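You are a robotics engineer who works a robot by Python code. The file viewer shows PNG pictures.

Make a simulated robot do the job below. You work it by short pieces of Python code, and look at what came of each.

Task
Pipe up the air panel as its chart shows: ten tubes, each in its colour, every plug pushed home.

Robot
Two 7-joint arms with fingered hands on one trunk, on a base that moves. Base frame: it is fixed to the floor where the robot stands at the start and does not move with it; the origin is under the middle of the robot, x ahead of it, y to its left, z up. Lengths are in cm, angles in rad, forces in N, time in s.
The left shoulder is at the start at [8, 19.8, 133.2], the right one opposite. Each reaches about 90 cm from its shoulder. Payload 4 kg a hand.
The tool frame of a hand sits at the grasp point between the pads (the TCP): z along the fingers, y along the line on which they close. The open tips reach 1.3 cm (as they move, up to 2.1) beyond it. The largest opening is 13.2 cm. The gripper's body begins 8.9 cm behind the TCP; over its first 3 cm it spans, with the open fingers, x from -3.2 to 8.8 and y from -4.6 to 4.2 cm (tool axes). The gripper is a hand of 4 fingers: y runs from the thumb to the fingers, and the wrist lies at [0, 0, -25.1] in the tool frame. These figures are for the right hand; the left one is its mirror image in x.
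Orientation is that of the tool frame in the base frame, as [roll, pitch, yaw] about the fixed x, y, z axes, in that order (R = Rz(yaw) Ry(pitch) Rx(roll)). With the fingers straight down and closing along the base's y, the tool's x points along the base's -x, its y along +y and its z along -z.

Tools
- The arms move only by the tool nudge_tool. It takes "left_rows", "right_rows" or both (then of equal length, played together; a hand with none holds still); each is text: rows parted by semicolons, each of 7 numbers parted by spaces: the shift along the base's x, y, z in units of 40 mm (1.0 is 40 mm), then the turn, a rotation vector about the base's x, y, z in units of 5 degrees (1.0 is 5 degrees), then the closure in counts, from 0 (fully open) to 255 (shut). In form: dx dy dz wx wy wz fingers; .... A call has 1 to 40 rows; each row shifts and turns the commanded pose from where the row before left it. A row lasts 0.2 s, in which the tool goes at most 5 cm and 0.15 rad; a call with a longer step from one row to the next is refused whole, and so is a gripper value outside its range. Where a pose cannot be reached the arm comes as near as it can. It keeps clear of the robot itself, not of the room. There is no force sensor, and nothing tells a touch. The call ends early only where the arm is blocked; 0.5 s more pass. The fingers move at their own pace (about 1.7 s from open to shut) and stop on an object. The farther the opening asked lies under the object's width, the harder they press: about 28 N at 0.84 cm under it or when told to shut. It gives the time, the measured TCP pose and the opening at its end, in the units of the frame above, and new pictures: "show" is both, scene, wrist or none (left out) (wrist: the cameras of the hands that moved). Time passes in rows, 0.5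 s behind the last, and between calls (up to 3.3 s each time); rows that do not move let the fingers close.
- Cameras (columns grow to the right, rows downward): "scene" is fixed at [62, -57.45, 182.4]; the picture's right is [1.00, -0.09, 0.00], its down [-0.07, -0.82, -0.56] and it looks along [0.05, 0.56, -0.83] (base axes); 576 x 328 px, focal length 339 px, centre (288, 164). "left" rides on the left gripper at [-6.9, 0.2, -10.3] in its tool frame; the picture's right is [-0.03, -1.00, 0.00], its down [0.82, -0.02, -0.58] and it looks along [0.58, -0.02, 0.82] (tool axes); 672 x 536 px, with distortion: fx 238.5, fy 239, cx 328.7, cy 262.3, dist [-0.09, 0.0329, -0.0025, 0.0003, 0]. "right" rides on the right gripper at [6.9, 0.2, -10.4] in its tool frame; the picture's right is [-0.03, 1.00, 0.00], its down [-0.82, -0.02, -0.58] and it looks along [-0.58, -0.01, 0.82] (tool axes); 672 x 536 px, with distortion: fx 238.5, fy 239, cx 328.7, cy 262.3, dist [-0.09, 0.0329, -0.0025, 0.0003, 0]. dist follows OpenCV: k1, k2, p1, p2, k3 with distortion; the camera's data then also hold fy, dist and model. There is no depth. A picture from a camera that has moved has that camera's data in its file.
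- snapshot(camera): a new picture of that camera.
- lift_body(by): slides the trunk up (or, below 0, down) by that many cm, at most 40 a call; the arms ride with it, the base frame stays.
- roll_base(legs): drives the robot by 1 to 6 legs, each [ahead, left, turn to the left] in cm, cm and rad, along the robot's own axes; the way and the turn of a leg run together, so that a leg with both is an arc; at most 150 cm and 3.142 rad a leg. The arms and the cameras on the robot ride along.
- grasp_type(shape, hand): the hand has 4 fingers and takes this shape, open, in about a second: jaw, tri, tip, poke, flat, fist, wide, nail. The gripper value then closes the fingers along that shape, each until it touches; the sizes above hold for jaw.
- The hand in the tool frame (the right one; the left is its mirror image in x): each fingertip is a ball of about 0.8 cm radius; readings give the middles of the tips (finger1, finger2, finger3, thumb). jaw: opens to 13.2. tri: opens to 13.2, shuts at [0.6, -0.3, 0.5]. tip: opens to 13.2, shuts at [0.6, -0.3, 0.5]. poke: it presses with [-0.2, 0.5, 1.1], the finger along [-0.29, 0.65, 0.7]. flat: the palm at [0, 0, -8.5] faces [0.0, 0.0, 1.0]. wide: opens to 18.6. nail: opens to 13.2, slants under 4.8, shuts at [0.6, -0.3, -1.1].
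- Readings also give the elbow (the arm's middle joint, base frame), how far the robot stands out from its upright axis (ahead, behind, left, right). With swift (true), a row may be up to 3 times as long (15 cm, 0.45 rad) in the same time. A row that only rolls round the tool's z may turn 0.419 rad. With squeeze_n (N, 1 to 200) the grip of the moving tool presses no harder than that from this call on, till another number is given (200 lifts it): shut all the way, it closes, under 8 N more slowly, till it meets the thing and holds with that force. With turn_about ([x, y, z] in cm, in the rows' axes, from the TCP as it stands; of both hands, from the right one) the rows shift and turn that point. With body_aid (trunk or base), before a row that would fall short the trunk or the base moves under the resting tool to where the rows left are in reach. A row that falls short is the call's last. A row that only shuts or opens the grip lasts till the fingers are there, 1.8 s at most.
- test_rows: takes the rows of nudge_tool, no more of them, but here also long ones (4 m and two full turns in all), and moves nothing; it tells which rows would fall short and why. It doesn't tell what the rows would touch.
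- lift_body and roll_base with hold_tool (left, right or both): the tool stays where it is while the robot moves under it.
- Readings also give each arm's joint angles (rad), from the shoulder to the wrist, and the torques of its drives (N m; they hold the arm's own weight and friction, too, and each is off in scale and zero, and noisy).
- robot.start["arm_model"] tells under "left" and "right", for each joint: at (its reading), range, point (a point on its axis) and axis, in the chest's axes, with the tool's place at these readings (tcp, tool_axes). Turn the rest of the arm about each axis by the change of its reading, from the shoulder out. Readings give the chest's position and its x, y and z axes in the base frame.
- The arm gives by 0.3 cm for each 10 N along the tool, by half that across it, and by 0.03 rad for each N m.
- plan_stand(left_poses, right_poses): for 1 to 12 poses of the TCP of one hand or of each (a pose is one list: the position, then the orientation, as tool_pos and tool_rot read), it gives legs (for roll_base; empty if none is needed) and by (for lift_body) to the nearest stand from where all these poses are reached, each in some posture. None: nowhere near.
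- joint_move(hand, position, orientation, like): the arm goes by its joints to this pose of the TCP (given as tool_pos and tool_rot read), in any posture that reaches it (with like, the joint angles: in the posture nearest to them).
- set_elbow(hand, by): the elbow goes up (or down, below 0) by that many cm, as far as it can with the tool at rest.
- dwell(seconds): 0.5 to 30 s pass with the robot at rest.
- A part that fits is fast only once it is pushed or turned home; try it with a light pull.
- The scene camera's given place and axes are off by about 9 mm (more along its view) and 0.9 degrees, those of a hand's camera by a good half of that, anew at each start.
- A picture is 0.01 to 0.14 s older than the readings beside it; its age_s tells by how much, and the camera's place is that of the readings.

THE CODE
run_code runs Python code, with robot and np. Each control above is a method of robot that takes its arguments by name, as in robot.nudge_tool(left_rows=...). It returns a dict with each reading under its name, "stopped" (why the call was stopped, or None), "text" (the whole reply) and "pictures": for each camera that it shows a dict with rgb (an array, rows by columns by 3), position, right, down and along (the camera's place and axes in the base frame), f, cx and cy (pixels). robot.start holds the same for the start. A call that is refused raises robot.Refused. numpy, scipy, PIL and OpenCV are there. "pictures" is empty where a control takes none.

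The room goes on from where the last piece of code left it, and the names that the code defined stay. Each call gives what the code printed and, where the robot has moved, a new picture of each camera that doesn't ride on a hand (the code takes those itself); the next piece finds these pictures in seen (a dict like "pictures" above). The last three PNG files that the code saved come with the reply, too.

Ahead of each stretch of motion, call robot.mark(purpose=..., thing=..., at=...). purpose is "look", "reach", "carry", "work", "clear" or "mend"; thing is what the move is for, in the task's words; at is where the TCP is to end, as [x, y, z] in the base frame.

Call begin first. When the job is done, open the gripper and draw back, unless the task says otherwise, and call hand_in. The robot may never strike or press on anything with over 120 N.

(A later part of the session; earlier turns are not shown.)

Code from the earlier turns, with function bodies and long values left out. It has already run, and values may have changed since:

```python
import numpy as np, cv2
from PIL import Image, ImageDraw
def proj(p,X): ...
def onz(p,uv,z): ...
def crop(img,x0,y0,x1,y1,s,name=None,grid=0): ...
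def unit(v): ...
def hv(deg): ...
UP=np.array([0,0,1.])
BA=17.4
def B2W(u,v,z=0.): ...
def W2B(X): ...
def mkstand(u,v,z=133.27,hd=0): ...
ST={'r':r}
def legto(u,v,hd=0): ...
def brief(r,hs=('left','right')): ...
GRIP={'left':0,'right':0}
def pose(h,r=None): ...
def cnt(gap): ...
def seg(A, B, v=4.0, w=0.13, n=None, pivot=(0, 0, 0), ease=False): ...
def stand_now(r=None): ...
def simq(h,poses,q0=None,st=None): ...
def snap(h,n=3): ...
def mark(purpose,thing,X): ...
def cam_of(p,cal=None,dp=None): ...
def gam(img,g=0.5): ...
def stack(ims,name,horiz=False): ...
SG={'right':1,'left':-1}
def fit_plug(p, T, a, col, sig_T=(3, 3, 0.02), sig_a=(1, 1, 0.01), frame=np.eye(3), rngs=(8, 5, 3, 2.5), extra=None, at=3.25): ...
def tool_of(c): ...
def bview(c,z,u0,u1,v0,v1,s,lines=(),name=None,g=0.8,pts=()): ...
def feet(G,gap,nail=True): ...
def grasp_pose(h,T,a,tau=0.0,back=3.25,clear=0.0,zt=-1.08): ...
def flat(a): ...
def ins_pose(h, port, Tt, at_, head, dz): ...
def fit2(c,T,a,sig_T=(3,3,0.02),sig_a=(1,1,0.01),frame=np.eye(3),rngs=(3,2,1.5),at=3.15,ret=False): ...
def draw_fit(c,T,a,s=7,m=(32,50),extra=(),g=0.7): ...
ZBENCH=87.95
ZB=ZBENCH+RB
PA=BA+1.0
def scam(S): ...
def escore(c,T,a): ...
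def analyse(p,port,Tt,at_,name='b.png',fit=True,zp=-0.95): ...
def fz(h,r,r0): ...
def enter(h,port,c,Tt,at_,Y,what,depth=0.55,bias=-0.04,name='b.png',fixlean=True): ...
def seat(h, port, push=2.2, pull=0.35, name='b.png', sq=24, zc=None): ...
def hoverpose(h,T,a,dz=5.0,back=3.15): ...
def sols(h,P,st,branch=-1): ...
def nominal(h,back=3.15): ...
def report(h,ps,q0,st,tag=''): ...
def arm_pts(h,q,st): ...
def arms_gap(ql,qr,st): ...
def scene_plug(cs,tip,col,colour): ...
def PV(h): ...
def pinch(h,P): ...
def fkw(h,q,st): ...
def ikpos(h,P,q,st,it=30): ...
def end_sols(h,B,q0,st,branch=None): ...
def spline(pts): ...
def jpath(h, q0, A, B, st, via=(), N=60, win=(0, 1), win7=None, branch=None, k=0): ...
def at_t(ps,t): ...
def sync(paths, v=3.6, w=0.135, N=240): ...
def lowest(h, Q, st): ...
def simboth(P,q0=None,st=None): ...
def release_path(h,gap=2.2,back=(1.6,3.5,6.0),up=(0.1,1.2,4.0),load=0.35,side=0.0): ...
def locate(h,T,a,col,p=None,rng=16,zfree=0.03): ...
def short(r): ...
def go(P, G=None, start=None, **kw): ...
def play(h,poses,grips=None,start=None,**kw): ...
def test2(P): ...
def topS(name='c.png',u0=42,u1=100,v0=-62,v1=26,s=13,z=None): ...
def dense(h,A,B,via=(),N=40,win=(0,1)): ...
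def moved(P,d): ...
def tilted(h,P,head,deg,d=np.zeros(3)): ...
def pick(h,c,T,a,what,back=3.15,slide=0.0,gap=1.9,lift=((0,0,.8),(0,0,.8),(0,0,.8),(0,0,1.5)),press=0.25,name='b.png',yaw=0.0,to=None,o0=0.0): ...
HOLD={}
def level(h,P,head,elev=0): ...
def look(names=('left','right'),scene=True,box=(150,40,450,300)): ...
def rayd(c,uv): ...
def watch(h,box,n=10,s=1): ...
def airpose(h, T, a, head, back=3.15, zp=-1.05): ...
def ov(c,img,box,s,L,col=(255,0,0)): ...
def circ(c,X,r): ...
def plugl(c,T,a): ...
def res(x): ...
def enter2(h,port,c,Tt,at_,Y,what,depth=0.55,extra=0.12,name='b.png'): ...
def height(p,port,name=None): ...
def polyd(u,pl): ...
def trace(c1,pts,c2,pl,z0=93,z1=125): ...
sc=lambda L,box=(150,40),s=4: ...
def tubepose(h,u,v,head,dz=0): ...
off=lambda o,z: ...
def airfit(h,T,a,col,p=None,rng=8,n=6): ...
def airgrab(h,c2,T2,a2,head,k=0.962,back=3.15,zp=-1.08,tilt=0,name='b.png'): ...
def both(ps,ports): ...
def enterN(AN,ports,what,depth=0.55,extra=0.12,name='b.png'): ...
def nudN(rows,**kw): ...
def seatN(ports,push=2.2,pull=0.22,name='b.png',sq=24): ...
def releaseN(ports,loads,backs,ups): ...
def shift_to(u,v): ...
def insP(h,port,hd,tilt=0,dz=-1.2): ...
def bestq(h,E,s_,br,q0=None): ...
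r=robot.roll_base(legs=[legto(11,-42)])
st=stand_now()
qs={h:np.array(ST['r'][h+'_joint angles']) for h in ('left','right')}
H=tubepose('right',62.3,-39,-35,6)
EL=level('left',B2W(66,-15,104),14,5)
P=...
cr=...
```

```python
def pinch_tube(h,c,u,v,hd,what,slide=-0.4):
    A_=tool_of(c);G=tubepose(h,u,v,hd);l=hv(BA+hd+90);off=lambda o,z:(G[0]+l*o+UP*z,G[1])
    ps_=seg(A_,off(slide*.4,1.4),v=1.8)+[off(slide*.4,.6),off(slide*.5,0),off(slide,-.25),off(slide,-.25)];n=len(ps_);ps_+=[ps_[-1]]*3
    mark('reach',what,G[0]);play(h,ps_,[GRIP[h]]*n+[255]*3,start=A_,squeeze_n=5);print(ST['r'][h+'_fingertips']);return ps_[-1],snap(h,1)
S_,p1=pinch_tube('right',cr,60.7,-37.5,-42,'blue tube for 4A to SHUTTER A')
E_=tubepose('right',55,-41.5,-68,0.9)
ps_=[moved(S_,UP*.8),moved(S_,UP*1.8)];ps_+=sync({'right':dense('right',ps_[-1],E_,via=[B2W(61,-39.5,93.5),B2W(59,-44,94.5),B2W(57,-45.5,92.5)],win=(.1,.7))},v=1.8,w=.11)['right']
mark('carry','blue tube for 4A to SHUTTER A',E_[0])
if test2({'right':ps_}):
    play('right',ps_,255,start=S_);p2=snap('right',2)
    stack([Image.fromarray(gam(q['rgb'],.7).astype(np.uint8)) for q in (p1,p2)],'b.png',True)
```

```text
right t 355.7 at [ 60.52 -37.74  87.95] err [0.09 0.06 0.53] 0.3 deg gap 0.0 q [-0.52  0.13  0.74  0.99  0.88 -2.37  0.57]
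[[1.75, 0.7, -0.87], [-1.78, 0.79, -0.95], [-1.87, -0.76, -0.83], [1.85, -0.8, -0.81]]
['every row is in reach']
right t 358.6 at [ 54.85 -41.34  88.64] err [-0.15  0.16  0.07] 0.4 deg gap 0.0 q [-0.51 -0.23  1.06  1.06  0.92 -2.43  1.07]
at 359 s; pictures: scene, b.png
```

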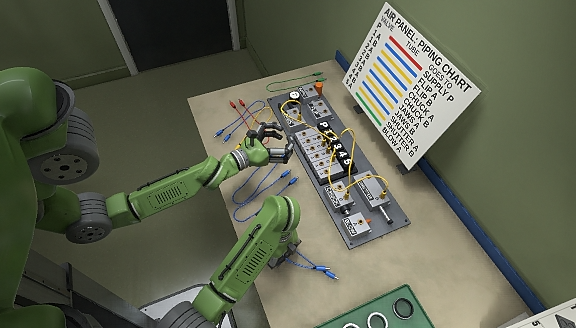

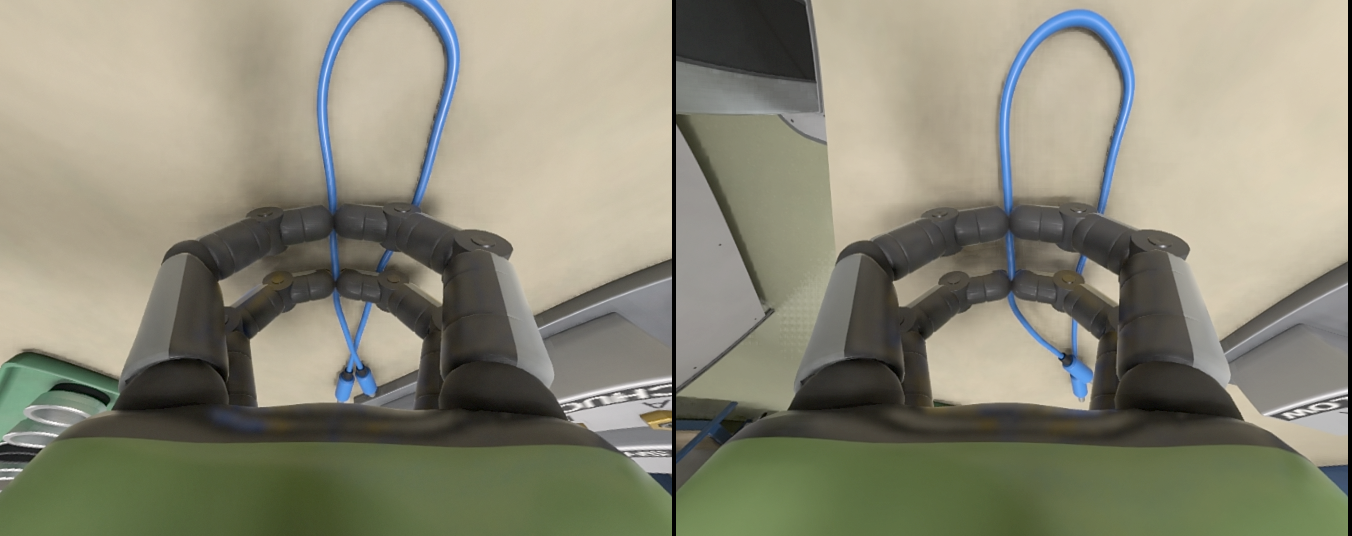

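```python
S_=E_;E_=tubepose('right',56.5,-40.5,-97,0.9)
ps_=sync({'right':dense('right',S_,E_,via=[B2W(56.5,-44.5,95),B2W(56.5,-48,100),B2W(55.5,-50,99.5),B2W(55.8,-46.5,93.5)],win=(.2,.6),N=60)},v=2.0,w=.11)['right']
mark('mend','blue tube for 4A to SHUTTER A',E_[0])
if test2({'right':ps_}):
    play('right',ps_,255,start=S_);p2=snap('right',2)
    Image.fromarray(gam(p2['rgb'],.7).astype(np.uint8)).save('b.png');topS('c.png',44,80,-62,-18,18)
```

```text
['every row is in reach']
right t 362.2 at [ 56.57 -40.63  88.63] err [ 0.07 -0.13  0.06] 0.5 deg gap 0.0 q [-0.51 -0.22  1.21  0.82  0.83 -2.28  1.46]
at 362 s; pictures: scene, b.png, c.png
```

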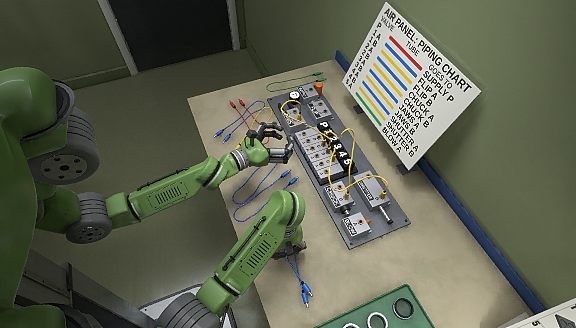

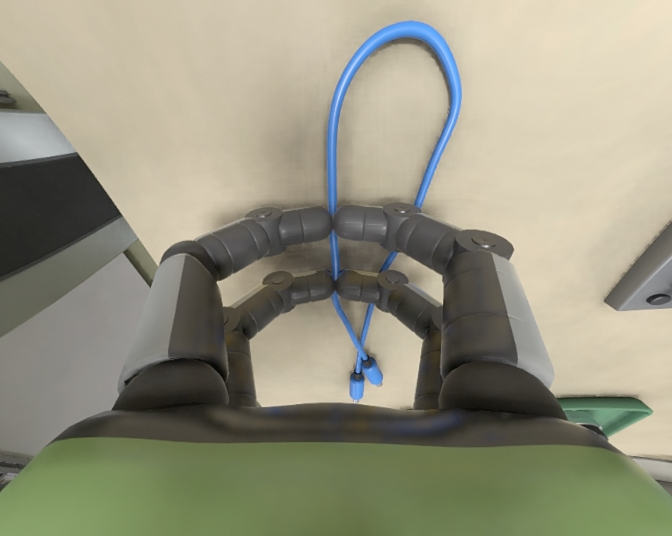

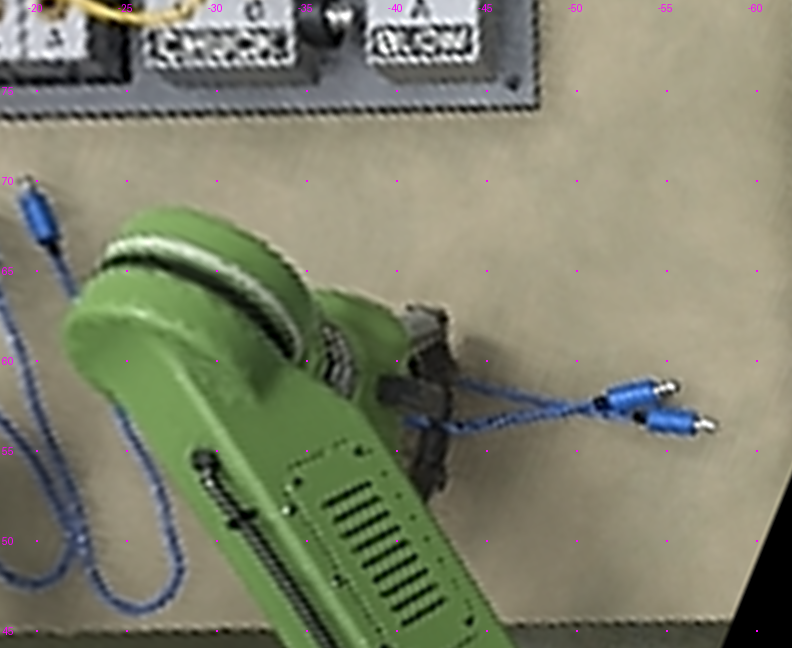

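```python
st=stand_now();qs={h:np.array(ST['r'][h+'_joint angles']) for h in ('left','right')}
SO=level('left',B2W(66.8,-38,97),-38,8)
for el,hd in ((60,70),(50,65),(45,60)):
    try:
        HR=level('right',B2W(69,-47,113),hd,el)
        P=sync({'right':jpath('right',qs['right'],pose('right'),HR,st,via=[B2W(60,-44.5,98),B2W(66,-46.5,107)],win=(.15,.95))},v=2.8)
        P['right']+=[moved(HR,UP*z) for z in (1.6,3,4.2,5.3,6.3,7.3,8.3)]
        print(el,hd);P['left']=[pose('left')]*len(P['right']);q1=simboth(P);del P['left'];test2(P)
    except IndexError: print(el,hd,'none')
PL=sync({'left':jpath('left',qs['left'],pose('left'),SO,st,via=[B2W(67,-26,101)],branch=-1)},w=.11);PL['right']=[P['right'][-1]]*len(PL['left']);simboth(PL,q1);del PL['right'];test2(PL)
print(simq('left',PL['left'])[0])
```

```text
60 70
 right 18 err 0.02 end [-0.09  0.37  1.57  0.31  1.54 -2.56  1.75] margin [1.38 0.88 0.09 0.27 1.32 0.3  1.25] minJ6 2.30 step 0.07
    over bench, panel [ 2.9 21.4]
 left 18 err 0.01 end [ 0.04 -0.96  1.18  1.46  2.27  0.33 -0.88] margin [1.83 0.2  0.48 1.1  0.59 2.53 2.13] minJ6 0.33 step 0.02
    over bench, panel [13.2 99. ]
  arms gap min 10.4 at 0, end 25.4; plugs apart max 36.6
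['every row is in reach']
50 65
 right 18 err 0.02 end [-0.03  0.18  1.59  0.54  1.54 -2.39  1.71] margin [1.38 0.85 0.07 0.51 1.32 0.47 1.29] minJ6 2.23 step 0.07
    over bench, panel [ 2.9 23.1]
 left 18 err 0.01 end [ 0.04 -0.96  1.18  1.46  2.27  0.33 -0.88] margin [1.83 0.2  0.48 1.1  0.59 2.53 2.13] minJ6 0.33 step 0.02
    over bench, panel [13.2 99. ]
  arms gap min 10.4 at 0, end 25.9; plugs apart max 36.6
['every row is in reach']
45 60
 right 18 err 0.02 end [-0.01  0.06  1.59  0.7   1.49 -2.27  1.71] margin [1.38 0.83 0.07 0.66 1.37 0.56 1.29] minJ6 2.10 step 0.07
    over bench, panel [ 2.9 99. ]
 left 18 err 0.01 end [ 0.04 -0.96  1.18  1.46  2.27  0.33 -0.88] margin [1.83 0.2  0.48 1.1  0.59 2.53 2.13] minJ6 0.33 step 0.02
    over bench, panel [13.2 99. ]
  arms gap min 10.4 at 0, end 26.2; plugs apart max 36.6
['every row is in reach']
 left 9 err 0.01 end [-0.06 -0.94  1.66  0.62  1.84 -0.71 -0.02] margin [1.81 0.09 0.   0.59 0.5  2.15 2.19] minJ6 0.06 step 0.17
    over bench, panel [ 7.1 99. ]
 right 9 err 0.02 end [-0.01  0.06  1.59  0.7   1.49 -2.27  1.71] margin [1.85 1.21 0.07 0.66 1.37 0.59 1.29] minJ6 2.27 step 0.00
    over bench, panel [29.4 99. ]
  arms gap min 17.6 at 8, end 17.6; plugs apart max 34.4
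['every row is in reach']
[[ 0.01 -0.92  1.1   1.48  2.26  0.22 -0.81]
 [-0.01 -0.91  1.08  1.45  2.3   0.09 -0.79]
 [-0.02 -0.96  1.18  1.32  2.36 -0.06 -0.78]
 [-0.02 -1.03  1.34  1.15  2.35 -0.22 -0.7 ]
 [-0.02 -1.06  1.46  1.    2.28 -0.35 -0.57]
 [-0.02 -1.06  1.55  0.87  2.19 -0.47 -0.44]
 [-0.03 -1.04  1.62  0.75  2.09 -0.56 -0.31]
 [-0.04 -1.    1.66  0.66  1.98 -0.64 -0.18]
 [-0.06 -0.94  1.66  0.62  1.84 -0.71 -0.02]]
at 362 s; pictures: scene
```

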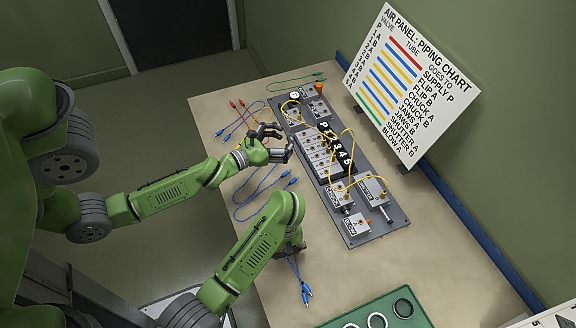

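```python
HR=level('right',B2W(68.5,-47,113),63,48)
P=sync({'right':jpath('right',qs['right'],pose('right'),HR,st,via=[B2W(60,-44.5,98),B2W(65.5,-46.5,107)],win=(.15,.95))},v=2.6)
P['right']+=[moved(HR,UP*z) for z in (1.4,2.6,3.6,4.5,5.4,6.3,7.2,8.1,9)]
if test2(P):
    mark('carry','blue tube for 4A to SHUTTER A',P['right'][-1][0])
    go(P);ps=look()
```

```text
['every row is in reach']
right t 367.4 at [ 69.19 -44.98 122.49] err [-0.23  0.23  0.03] 0.4 deg gap 0.0 q [-0.04  0.12  1.65  0.56  1.53 -2.36  1.74]
at 369 s; pictures: scene, b.png, a.png
```

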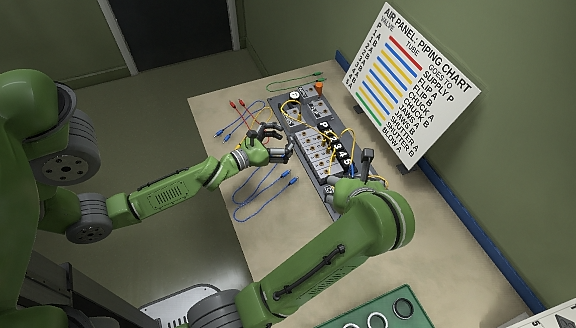

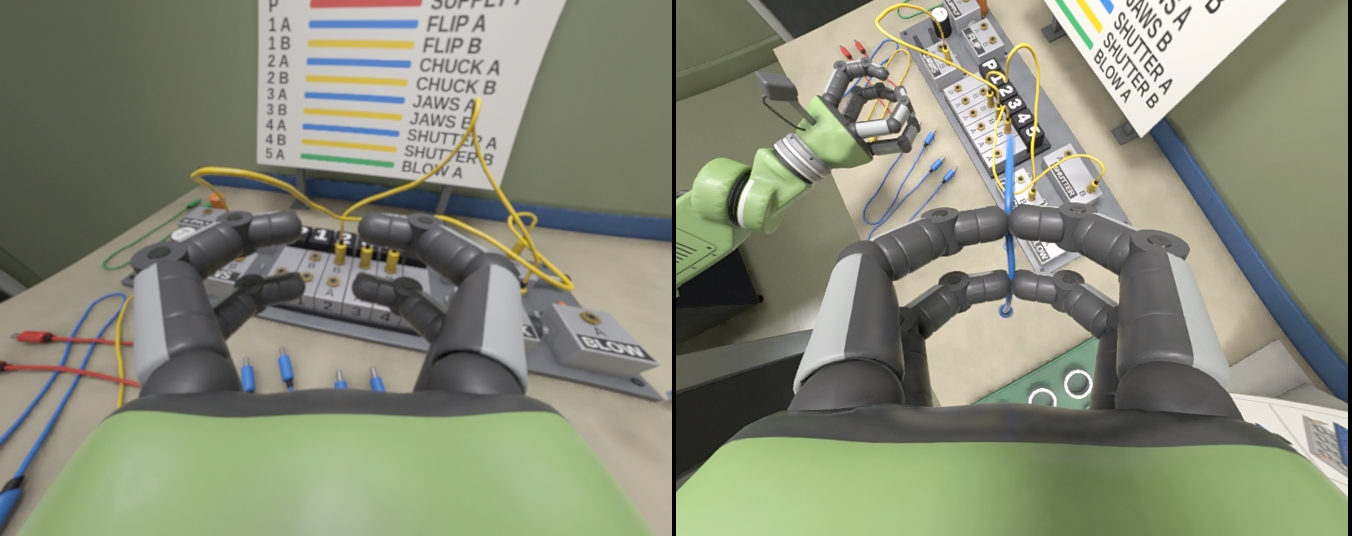

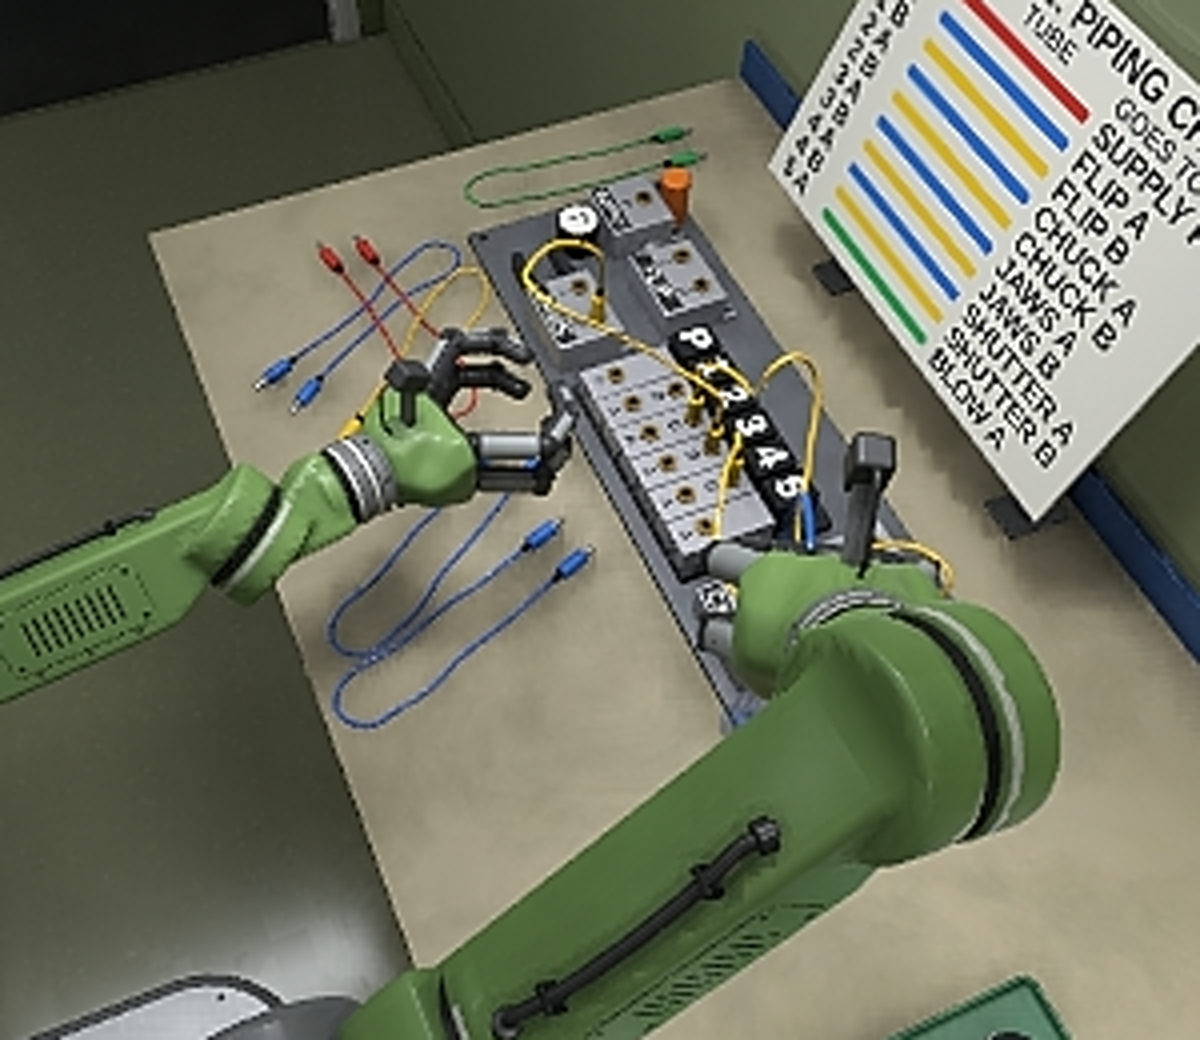

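```python
r=robot.dwell(seconds=6);ST['r']=r
S=snap('scene',12);cs=scam(S);pl=snap('left',12);cl=cam_of(pl);pr=snap('right',12);cr=cam_of(pr)
stack([crop(S['rgb'],320,205,350,235,14,grid=5),crop(gam(pl['rgb'],.7),612,330,672,430,5,grid=10),crop(gam(pr['rgb'],.7),305,190,365,330,4,grid=10)],'b.png',True)
for z in (94,98,102,106): X=onz(cs,(333.3,219.5),z);print(W2B(X),proj(cl,X),proj(cr,X))
```

```text
[ 72.23 -39.73  94.  ] [622.35 373.72] [335.36 240.96]
[ 70.87 -41.24  98.  ] [749.28 382.94] [332.16 248.2 ]
[ 69.5  -42.74 102.  ] [1217.15  443.  ] [328.13 257.29]
[ 68.14 -44.25 106.  ] [5438.13  920.13] [322.95 268.99]
at 382 s; pictures: scene, b.png
```

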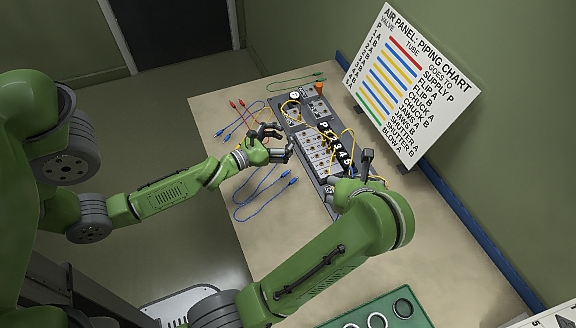

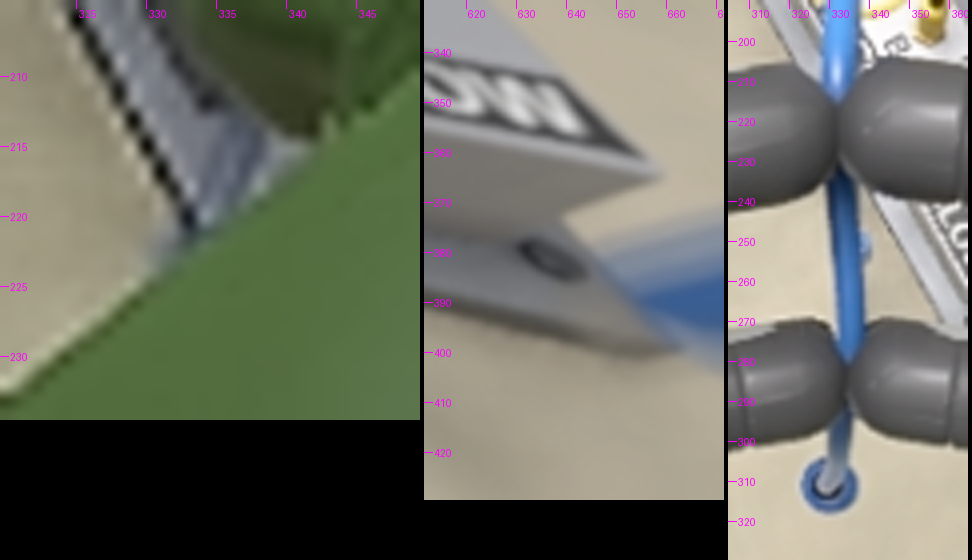

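```python
st=stand_now();qs={h:np.array(ST['r'][h+'_joint angles']) for h in ('left','right')}
SO=level('left',B2W(66.3,-38.3,99),-38,8)
PL=sync({'left':jpath('left',qs['left'],pose('left'),SO,st,via=[B2W(67.5,-26,102)],branch=-1)},w=.10);PL['right']=[pose('right')]*len(PL['left']);simboth(PL);del PL['right']
if test2(PL):
    mark('reach','dangling plug of the blue tube',SO[0]+hv(BA-38)*6)
    go(PL);r=robot.dwell(seconds=12);ST['r']=r
    fr=watch('left',(280,170,390,320),10,1)
    Image.fromarray(gam(fr[-1]['rgb'],.7).astype(np.uint8)).save('a.png')
```

```text
left 10 err 0.02 end [-0.07 -0.99  1.66  0.76  1.71 -0.69  0.13] margin [1.8  0.05 0.   0.73 0.48 2.17 2.17] minJ6 0.00 step 0.18
    over bench, panel [ 9.1 99. ]
 right 10 err 0.00 end [-0.03  0.13  1.65  0.56  1.53 -2.36  1.74] margin [1.84 1.28 0.01 0.53 1.33 0.51 1.26] minJ6 2.36 step 0.00
    over bench, panel [31.1 99. ]
  arms gap min 16.4 at 9, end 16.4; plugs apart max 34.6
['every row is in reach']
left t 384.6 at [ 67.49 -39.01 100.57] err [ 0.22  0.06 -0.07] 0.6 deg gap 2.51 q [-0.06 -1.    1.68  0.74  1.72 -0.71  0.13]
at 397 s; pictures: scene, b.png, a.png
```

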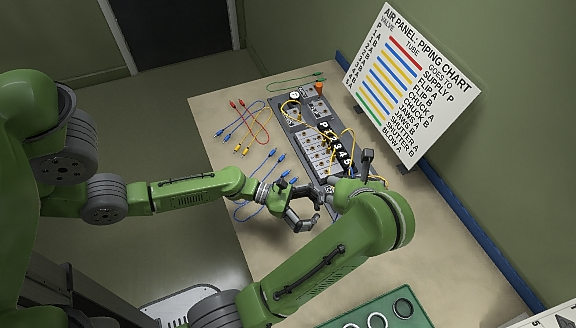

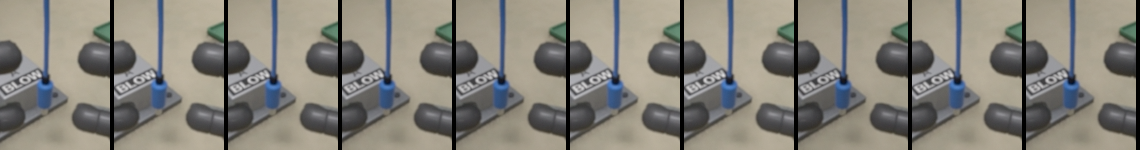

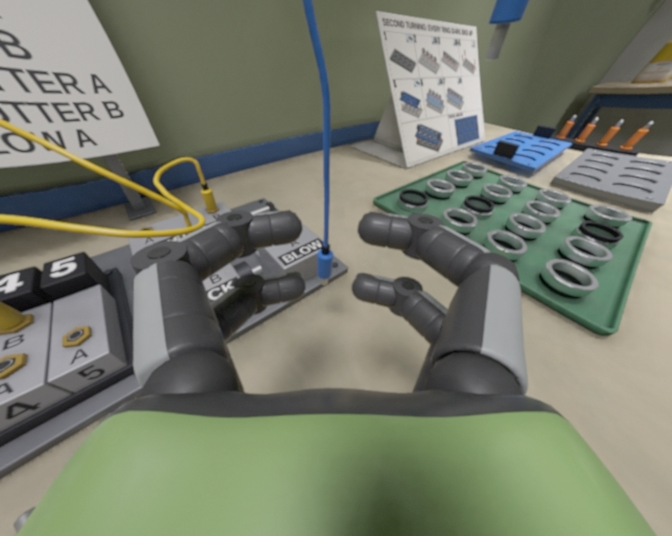

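```python
pl=snap('left',12);cl=cam_of(pl);o=np.array(cl['position']);d=rayd(cl,(324,284))
T0=o+d*22.5;print(W2B(T0))
cl,T,a,pl=airfit('left',T0,-UP,'b',pl);print(W2B(T),W2B(a),np.linalg.norm(T-o))
pr=snap('right',12);cr=cam_of(pr);S=snap('scene',12)
ims=[draw_fit(cl,T,a,s=5)];M=T-a*2.5;im2=[]
for k in (1.0,.96,.92):
    Tk=o+(M-o)*k+a*2.5;print(k,W2B(Tk))
    ims.append(ov(cr,gam(pr['rgb'],.7),(318,230,353,270),7,[circ(cr,Tk-a*3.8,.65)]));im2.append(ov(cs,S['rgb'],(322,208,344,232),11,plugl(cs,Tk,a)))
stack([ims[0],stack([stack(ims[1:],'b.png',True) or Image.open('b.png').copy(),stack(im2,'b.png',True) or Image.open('b.png').copy()],'b.png') or Image.open('b.png').copy()],'b.png',True)
```

```text
[ 71.52 -41.94  92.28]
[ 71.28 -41.77  92.58] [-0.02  0.02 -1.  ] 22.083233394478935
1.0 [ 71.28 -41.77  92.58]
0.96 [ 70.82 -41.4   93.14]
0.92 [ 70.36 -41.03  93.7 ]
at 397 s; pictures: b.png
```

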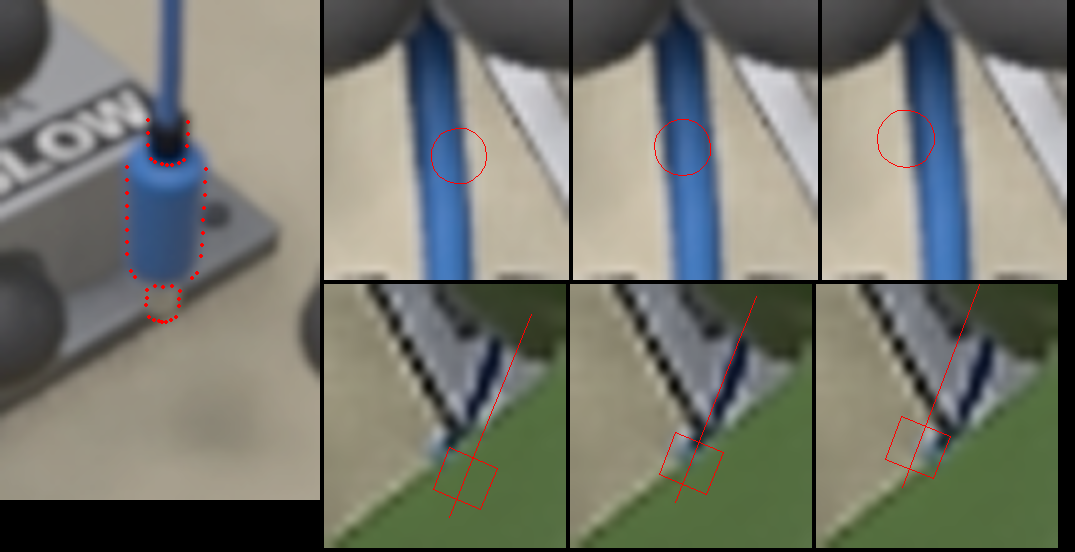

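```python
def airnear(h,cl,T,a,head,col,what,k=0.96,tilt=0):
    o=np.array(cl['position']);M=T-a*2.5;a1=unit(a-UP);T1=o+(M-o)*k+a1*2.5
    G=airpose(h,T1,a1,head)
    if tilt: G=tilted(h,G,BA+head,-tilt)
    A_=tool_of(cl);ps_=seg(A_,moved(G,-flat(G[1][:,2])*1.8),v=1.8);assert test2({h:ps_})
    mark('reach',what,G[0]);play(h,ps_,start=A_)
    c2,T2,a2,p2=airfit(h,T1,a1,col,n=12);o2=np.array(c2['position']);M2=T2-a2*2.5
    print('axis',W2B(a2),'size',W2B(o2+(M2-o2)*k+a2*2.5),'first',W2B(T1),'k for first %.3f'%(np.linalg.norm(T1-a1*2.5-o2)/np.linalg.norm(M2-o2)));draw_fit(c2,T2,a2,s=6).save('b.png');return c2,T2,a2
c2,T2,a2=airnear('left',cl,T,a,-38,'b','dangling plug of the blue tube',tilt=8)
```

```text
['every row is in reach']
left t 398.0 at [ 70.44 -41.13  97.99] err [-0.05  0.04  0.07] 0.3 deg gap 2.51 q [-0.13 -0.77  1.53  0.64  1.74 -0.62  0.06]
axis [ 0.02  0.01 -1.  ] size [ 71.05 -41.62  93.1 ] first [ 70.85 -41.43  93.14] k for first 0.949
at 398 s; pictures: scene, b.png
```

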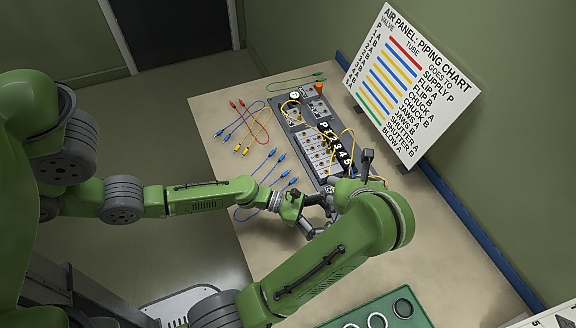

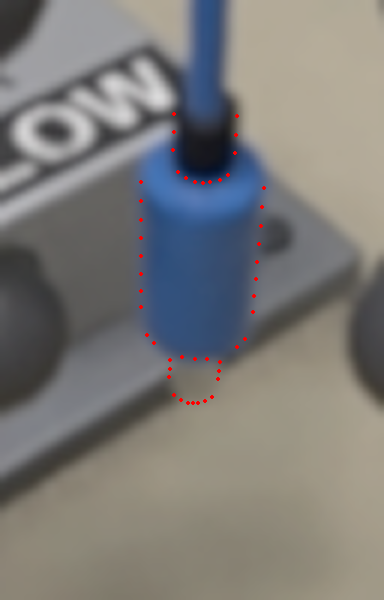

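```python
p=airgrab('left',c2,T2,a2,-38,k=0.957,tilt=8)
```

```text
left t 400.7 at [ 71.82 -42.39  97.74] err [-0.16  0.05 -0.19] 0.4 deg gap 0.31 q [-0.15 -0.68  1.48  0.58  1.77 -0.59  0.01]
[[-1.89, 0.74, -0.99], [1.77, 1.25, -1.11], [1.79, -1.16, -1.12], [-1.89, -0.88, -1.01]]
[ 3.63 -0.04 -1.01] [ 1.   -0.09  0.02] [-0.61  0.38  0.17 -0.01 -0.76 -0.06]
at 401 s; pictures: scene, b.png
```

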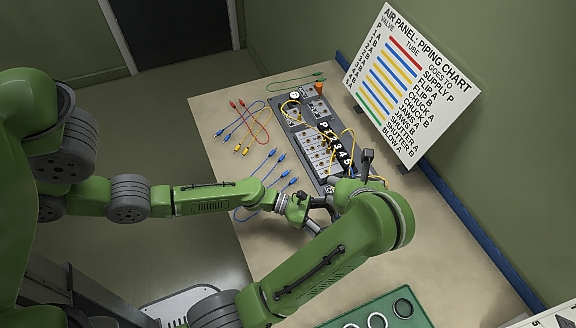

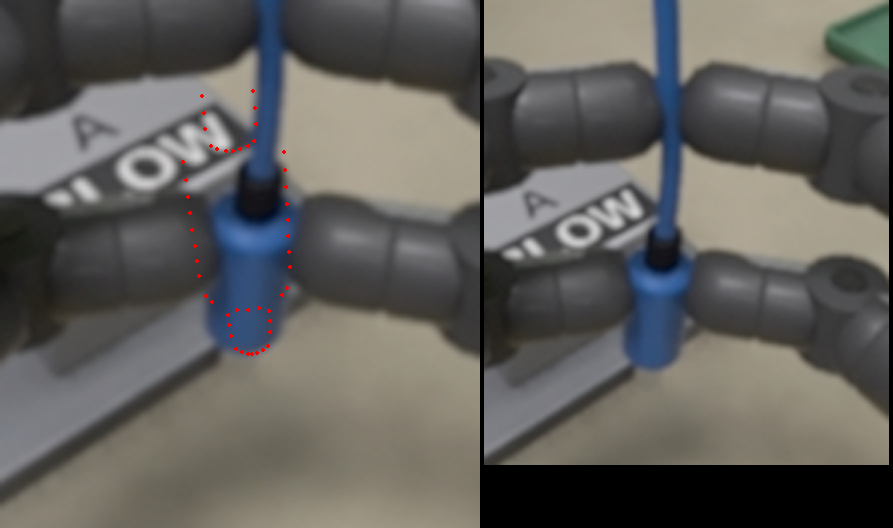

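```python
def inhand2(c,col,zp=-1.05,back=3.15,tilt=0,sz=0.03):
    s=SG[c['hand']];X,R=tool_of(c);a_=np.array([-s*np.cos(np.radians(tilt)),0,np.sin(np.radians(tilt))]);Tt=np.array([-s*1.8,0,zp])+a_*back
    T,a,e,b=fit_plug(c,X+R@Tt,R@a_,col,sig_T=(.6,.4,sz),sig_a=(1,.15,.1),frame=R,rngs=(9,6,4,3),at=back)
    Tt,a_=R.T@(T-X),R.T@a;back=(abs(Tt[0])-1.8)/abs(a_[0]);M=Tt-a_*back;Tt=Tt+np.array([0,0,zp-M[2]])
    T,a,rr=fit2(c,X+R@Tt,R@a_,sig_T=(.5,.5,sz),sig_a=(1,.2,.06),frame=R,rngs=(3,2,1.5),at=back)
    return R.T@(T-X),R.T@a,rr
c=cam_of(p);Tt,at_,rr=inhand2(c,'b',tilt=8);print(Tt,at_,rr);X,R=tool_of(c);draw_fit(c,X+R@Tt,R@at_,s=7,m=(40,46)).save('b.png');HOLD['left']=(Tt,at_)
```

```text
[ 4.64  0.14 -0.53] [0.98 0.05 0.17] [ 0.06  0.27  0.08 -0.11  0.07  0.02]
at 401 s; pictures: b.png
```

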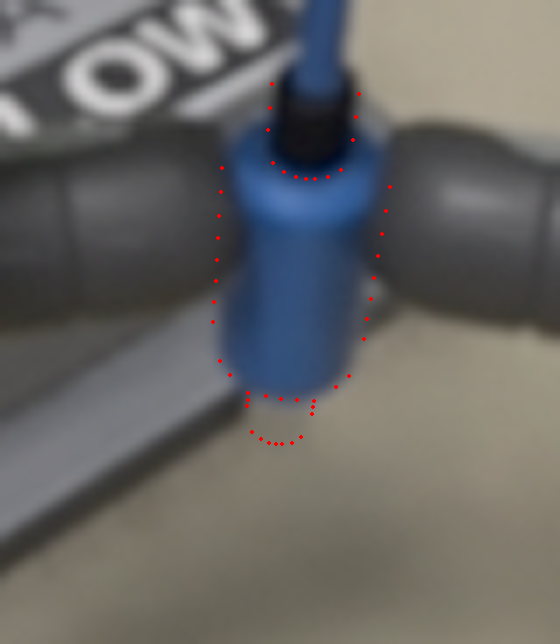

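```python
st=stand_now();qs={h:np.array(ST['r'][h+'_joint angles']) for h in ('left','right')}
ESA=ins_pose('left','SA',*HOLD['left'],PA-20,1.3);fS=flat(ESA[1][:,2]);print(W2B(pinch('left',ESA)),ESA[1][:,2])
EL=moved(ESA,-fS*19+UP*1.0);print(W2B(pinch('left',EL)))
E_=tubepose('right',59,-43,-92,0.9)
pr_=jpath('right',qs['right'],pose('right'),E_,st,via=[B2W(64,-49,111),B2W(60.5,-51,100),B2W(59.5,-48.5,94)],win=(0,.65))
P=sync({'right':pr_,'left':dense('left',pose('left'),EL,via=[B2W(69,-33,97.5),B2W(70,-26,98)])+[EL]*30},v=2.6)
q1=simboth(P);test2(P)
PL={'left':P['left']+seg(EL,ESA,v=2)};simboth(PL);test2(PL)
```

```text
[ 89.87 -29.73  97.14] [ 0.98 -0.03 -0.17]
[ 71.94 -23.46  98.14]
 right 15 err 0.01 end [-0.43 -0.16  1.14  0.84  0.84 -2.29  1.31] margin [1.43 0.74 0.   0.68 1.42 0.48 1.32] minJ6 2.29 step 0.14
    over bench, panel [ 0.6 99. ]
 left 15 err 0.01 end [ 0.2  -0.86  1.65  0.62  1.65 -0.62  0.2 ] margin [1.66 0.19 0.   0.58 1.1  2.22 2.81] minJ6 0.59 step 0.09
    over bench, panel [6.7 7.6]
  arms gap min 8.1 at 14, end 8.1; plugs apart max 29.9
['every row is in reach']
 left 25 err 0.01 end [-0.    0.15  0.98  0.25  1.66 -0.39  0.1 ] margin [1.66 0.19 0.   0.22 1.1  2.22 2.8 ] minJ6 0.39 step 0.11
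    over bench, panel [6.7 2.5]
  arms gap min 16.5 at 0, end 23.8
['every row is in reach']
at 403 s; pictures: scene
```

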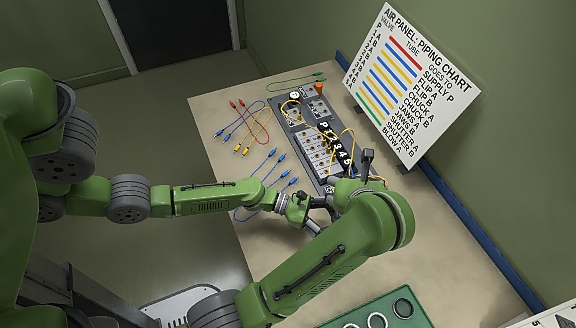

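```python
mark('carry','blue tube for 4A to SHUTTER A',E_[0])
go(P);ps=look()
```

```text
right t 407.5 at [ 59.1  -42.83  88.41] err [ 0.1   0.17 -0.16] 0.6 deg gap 0.0 q [-0.43 -0.14  1.13  0.84  0.85 -2.31  1.32]
left t 407.5 at [ 73.13 -23.64  99.56] err [-0.07  0.16 -0.17] 0.1 deg gap 0.27 q [ 0.21 -0.59  0.99  1.27  1.3  -0.72  0.68]
at 408 s; pictures: scene, b.png, a.png
```

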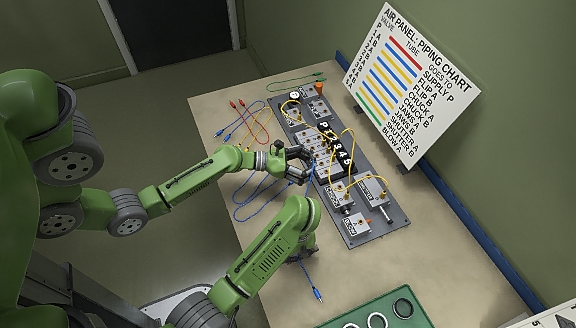

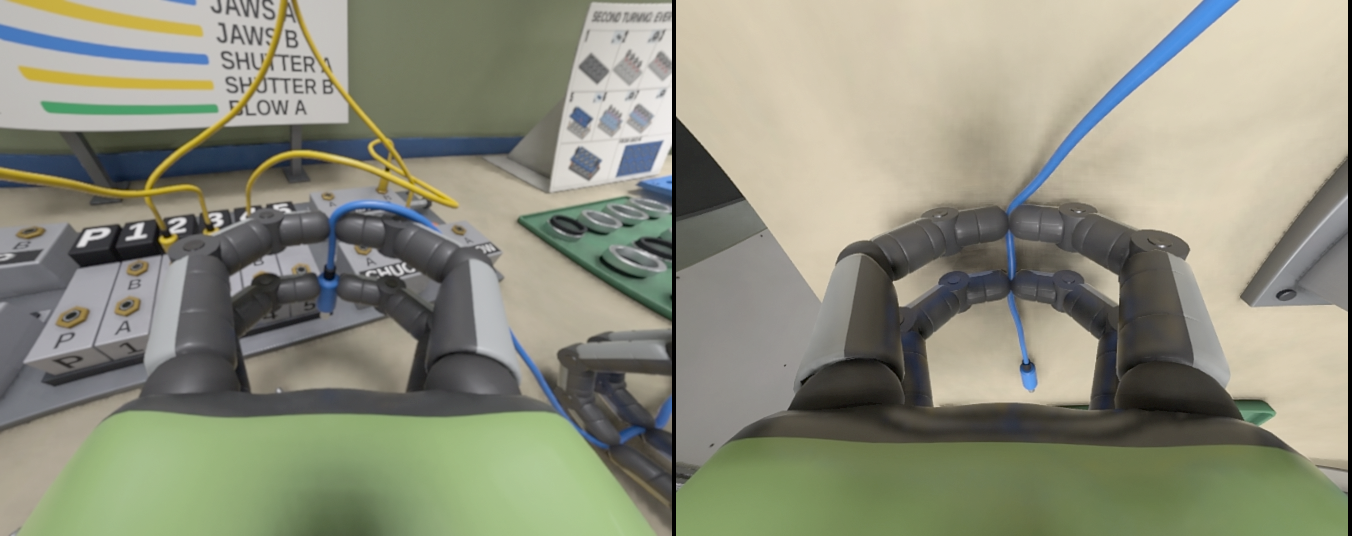

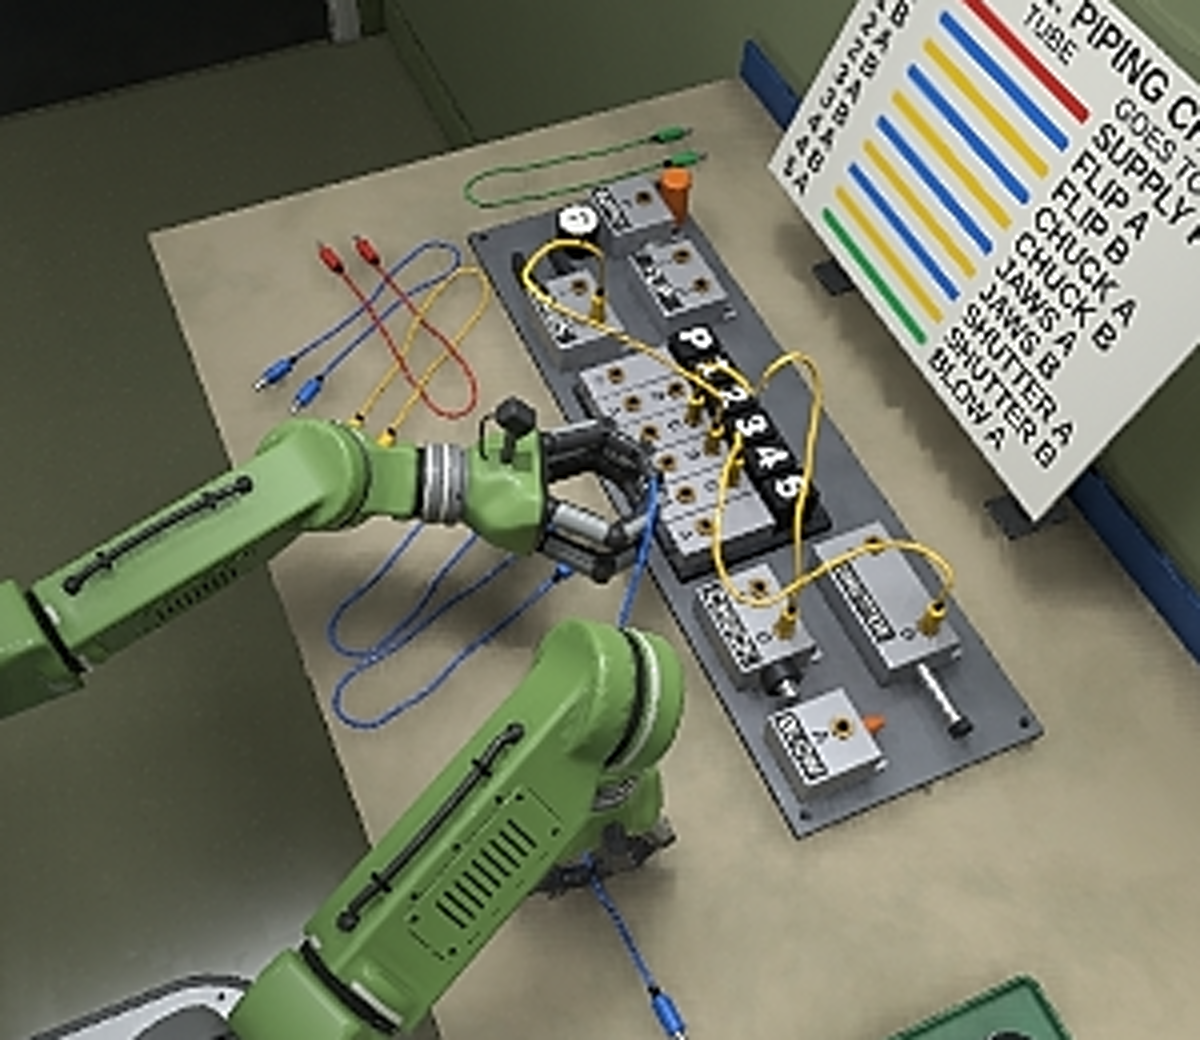

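```python
c=cam_of(ps['right']);T0=onz(c,(355,391),ZB);a0=flat(T0-onz(c,(349,365),ZB))
c,T,a=locate('right',T0,a0,'b',p=ps['right'],rng=8)
Hv=hoverpose('right',T-a*1.0,a,3.5);A_=pose('right')
ps_=[A_,moved(A_,UP*1.2)]+seg(moved(A_,UP*1.2),Hv,v=2.6,w=.12)
mark('reach','second plug of the blue tube, for 4A',Hv[0])
if test2({'right':ps_}):
    play('right',ps_,cnt(1.9));p=snap('right',3);Image.fromarray(gam(p['rgb'],.7).astype(np.uint8)).save('a.png')
    c,T,a=locate('right',T,a,'b',p=p,rng=24);
    stack([draw_fit(c,T,a,s=5),bview(c,ZB,50,72,-66,-44,22,lines=feet(grasp_pose('right',T,a,back=3.15),1.9))],'b.png',True)
```

```text
right plug tip [ 60.31 -58.26  88.5 ] head -84.5 [-0.45  0.11 -0.1  -0.04  0.34 -0.17]
['every row is in reach']
right t 409.8 at [ 59.71 -52.38  91.27] err [-0.03 -0.05  0.1 ] 0.4 deg gap 1.85 q [-0.22 -0.29  1.26  0.93  0.94 -2.44  1.07]
right plug tip [ 59.93 -57.22  88.52] head -94.5 [ 0.45  0.22 -0.36  0.38 -0.11 -0.07]
at 410 s; pictures: scene, a.png, b.png
```

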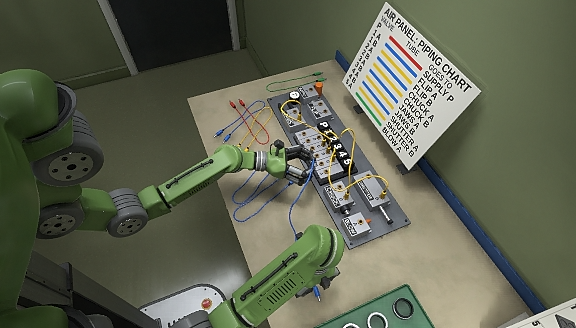

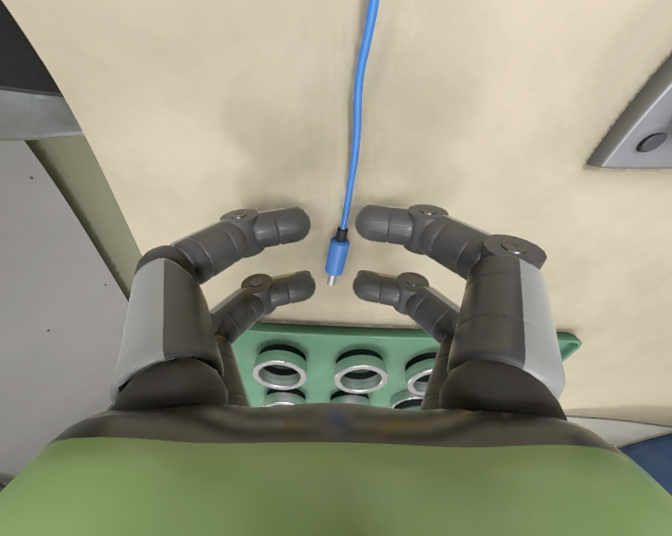

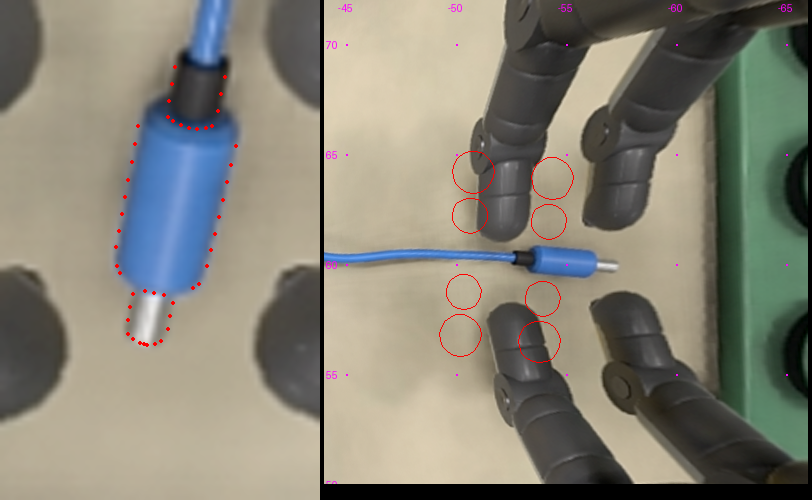

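```python
c,Tt,at_=pick('right',c,T,a,'second plug of the blue tube, for 4A',lift=((0,0,.8),(0,.2,.8),(0,.5,.8),(0,1,1.5)),to=B2W(67,-42,103))
Tt,at_,rr=inhand2(c,'b',zp=-0.55,tilt=5);print(Tt,at_,rr);HOLD['right']=(Tt,at_)
st=stand_now();qs={h:np.array(ST['r'][h+'_joint angles']) for h in ('left','right')}
EA4=ins_pose('right','A4',*HOLD['right'],PA+55,1.1);fA=flat(EA4[1][:,2]);print(bestq('right',moved(EA4,-UP*2.3),st,-1))
SR=moved(EA4,-fA*23+UP*4);print(W2B(pinch('right',SR)))
P=sync({'right':jpath('right',qs['right'],pose('right'),SR,st,via=[B2W(61,-48,98)],win=(.1,1))},w=.125);P['left']=[pose('left')]*len(P['right']);q1=simboth(P);del P['left'];test2(P)
ESA=ins_pose('left','SA',*HOLD['left'],PA-20,0.9)
PL={'left':seg(pose('left'),ESA,v=2)};PL['right']=[SR]*len(PL['left']);simboth(PL,q1)
```

```text
right t 412.2 at [ 60.56 -52.55  87.61] err [ 0.24 -0.26  0.19] 0.3 deg gap 0.55 q [-0.21 -0.23  1.14  0.9   0.83 -2.28  1.13]
 tq [-0.14, 6.62, 9.39, 4.07, 0.17, 0.07, -0.04] tips [[1.74, 0.85, -1.01], [-1.81, 1.38, -1.1], [-1.82, -1.4, -1.06], [1.76, -0.93, -1.09]]
right t 413.4 None at B [ 60.27 -50.87  91.24] gap 0.54 tq [-0.04, 10.42, 12.74, 5.67, 0.17, -0.05, 0.05]
 tips [[1.79, 0.59, -1.07], [-1.84, 1.22, -1.22], [-1.82, -1.16, -1.3], [1.76, -0.93, -1.09]]
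 in hand [-4.85  0.11 -0.85] [-1.    0.03  0.04] [ 0.25  0.06 -0.24  0.06 -0.04  0.13]
[-5.22  0.13 -0.58] [-1.    0.04 -0.  ] [ 0.43 -0.28 -0.38  0.22 -0.23  0.17]
[-0.44, 0.47, 0.18, 0.72, 2.08, -0.66, -0.19]
[ 64.82 -39.26 101.48]
 right 14 err 0.00 end [-0.07 -0.52  0.93  1.25  1.8  -1.06  0.43] margin [1.61 0.6  0.31 0.87 1.07 0.48 1.77] minJ6 1.06 step 0.16
    over bench, panel [ 5.2 99. ]
 left 14 err 0.00 end [ 0.21 -0.59  1.    1.24  1.31 -0.7   0.65] margin [1.66 0.56 0.65 1.21 1.55 2.16 2.35] minJ6 0.70 step 0.01
    over bench, panel [8.4 7.5]
  arms gap min 9.6 at 13, end 9.6; plugs apart max 30.7
['every row is in reach']
 left 10 err 0.00 end [-0.    0.21  0.62  0.69  1.3  -0.42  0.5 ] margin [1.69 0.62 0.66 0.66 1.56 2.19 2.34] minJ6 0.42 step 0.10
    over bench, panel [7.1 2.1]
 right 10 err 0.00 end [-0.07 -0.52  0.93  1.25  1.8  -1.06  0.43] margin [1.8  0.63 0.73 1.22 1.07 1.8  2.57] minJ6 1.06 step 0.00
    over bench, panel [ 9.9 99. ]
  arms gap min 9.7 at 0, end 10.4; plugs apart max 27.2
at 413 s; pictures: scene, b.png
```

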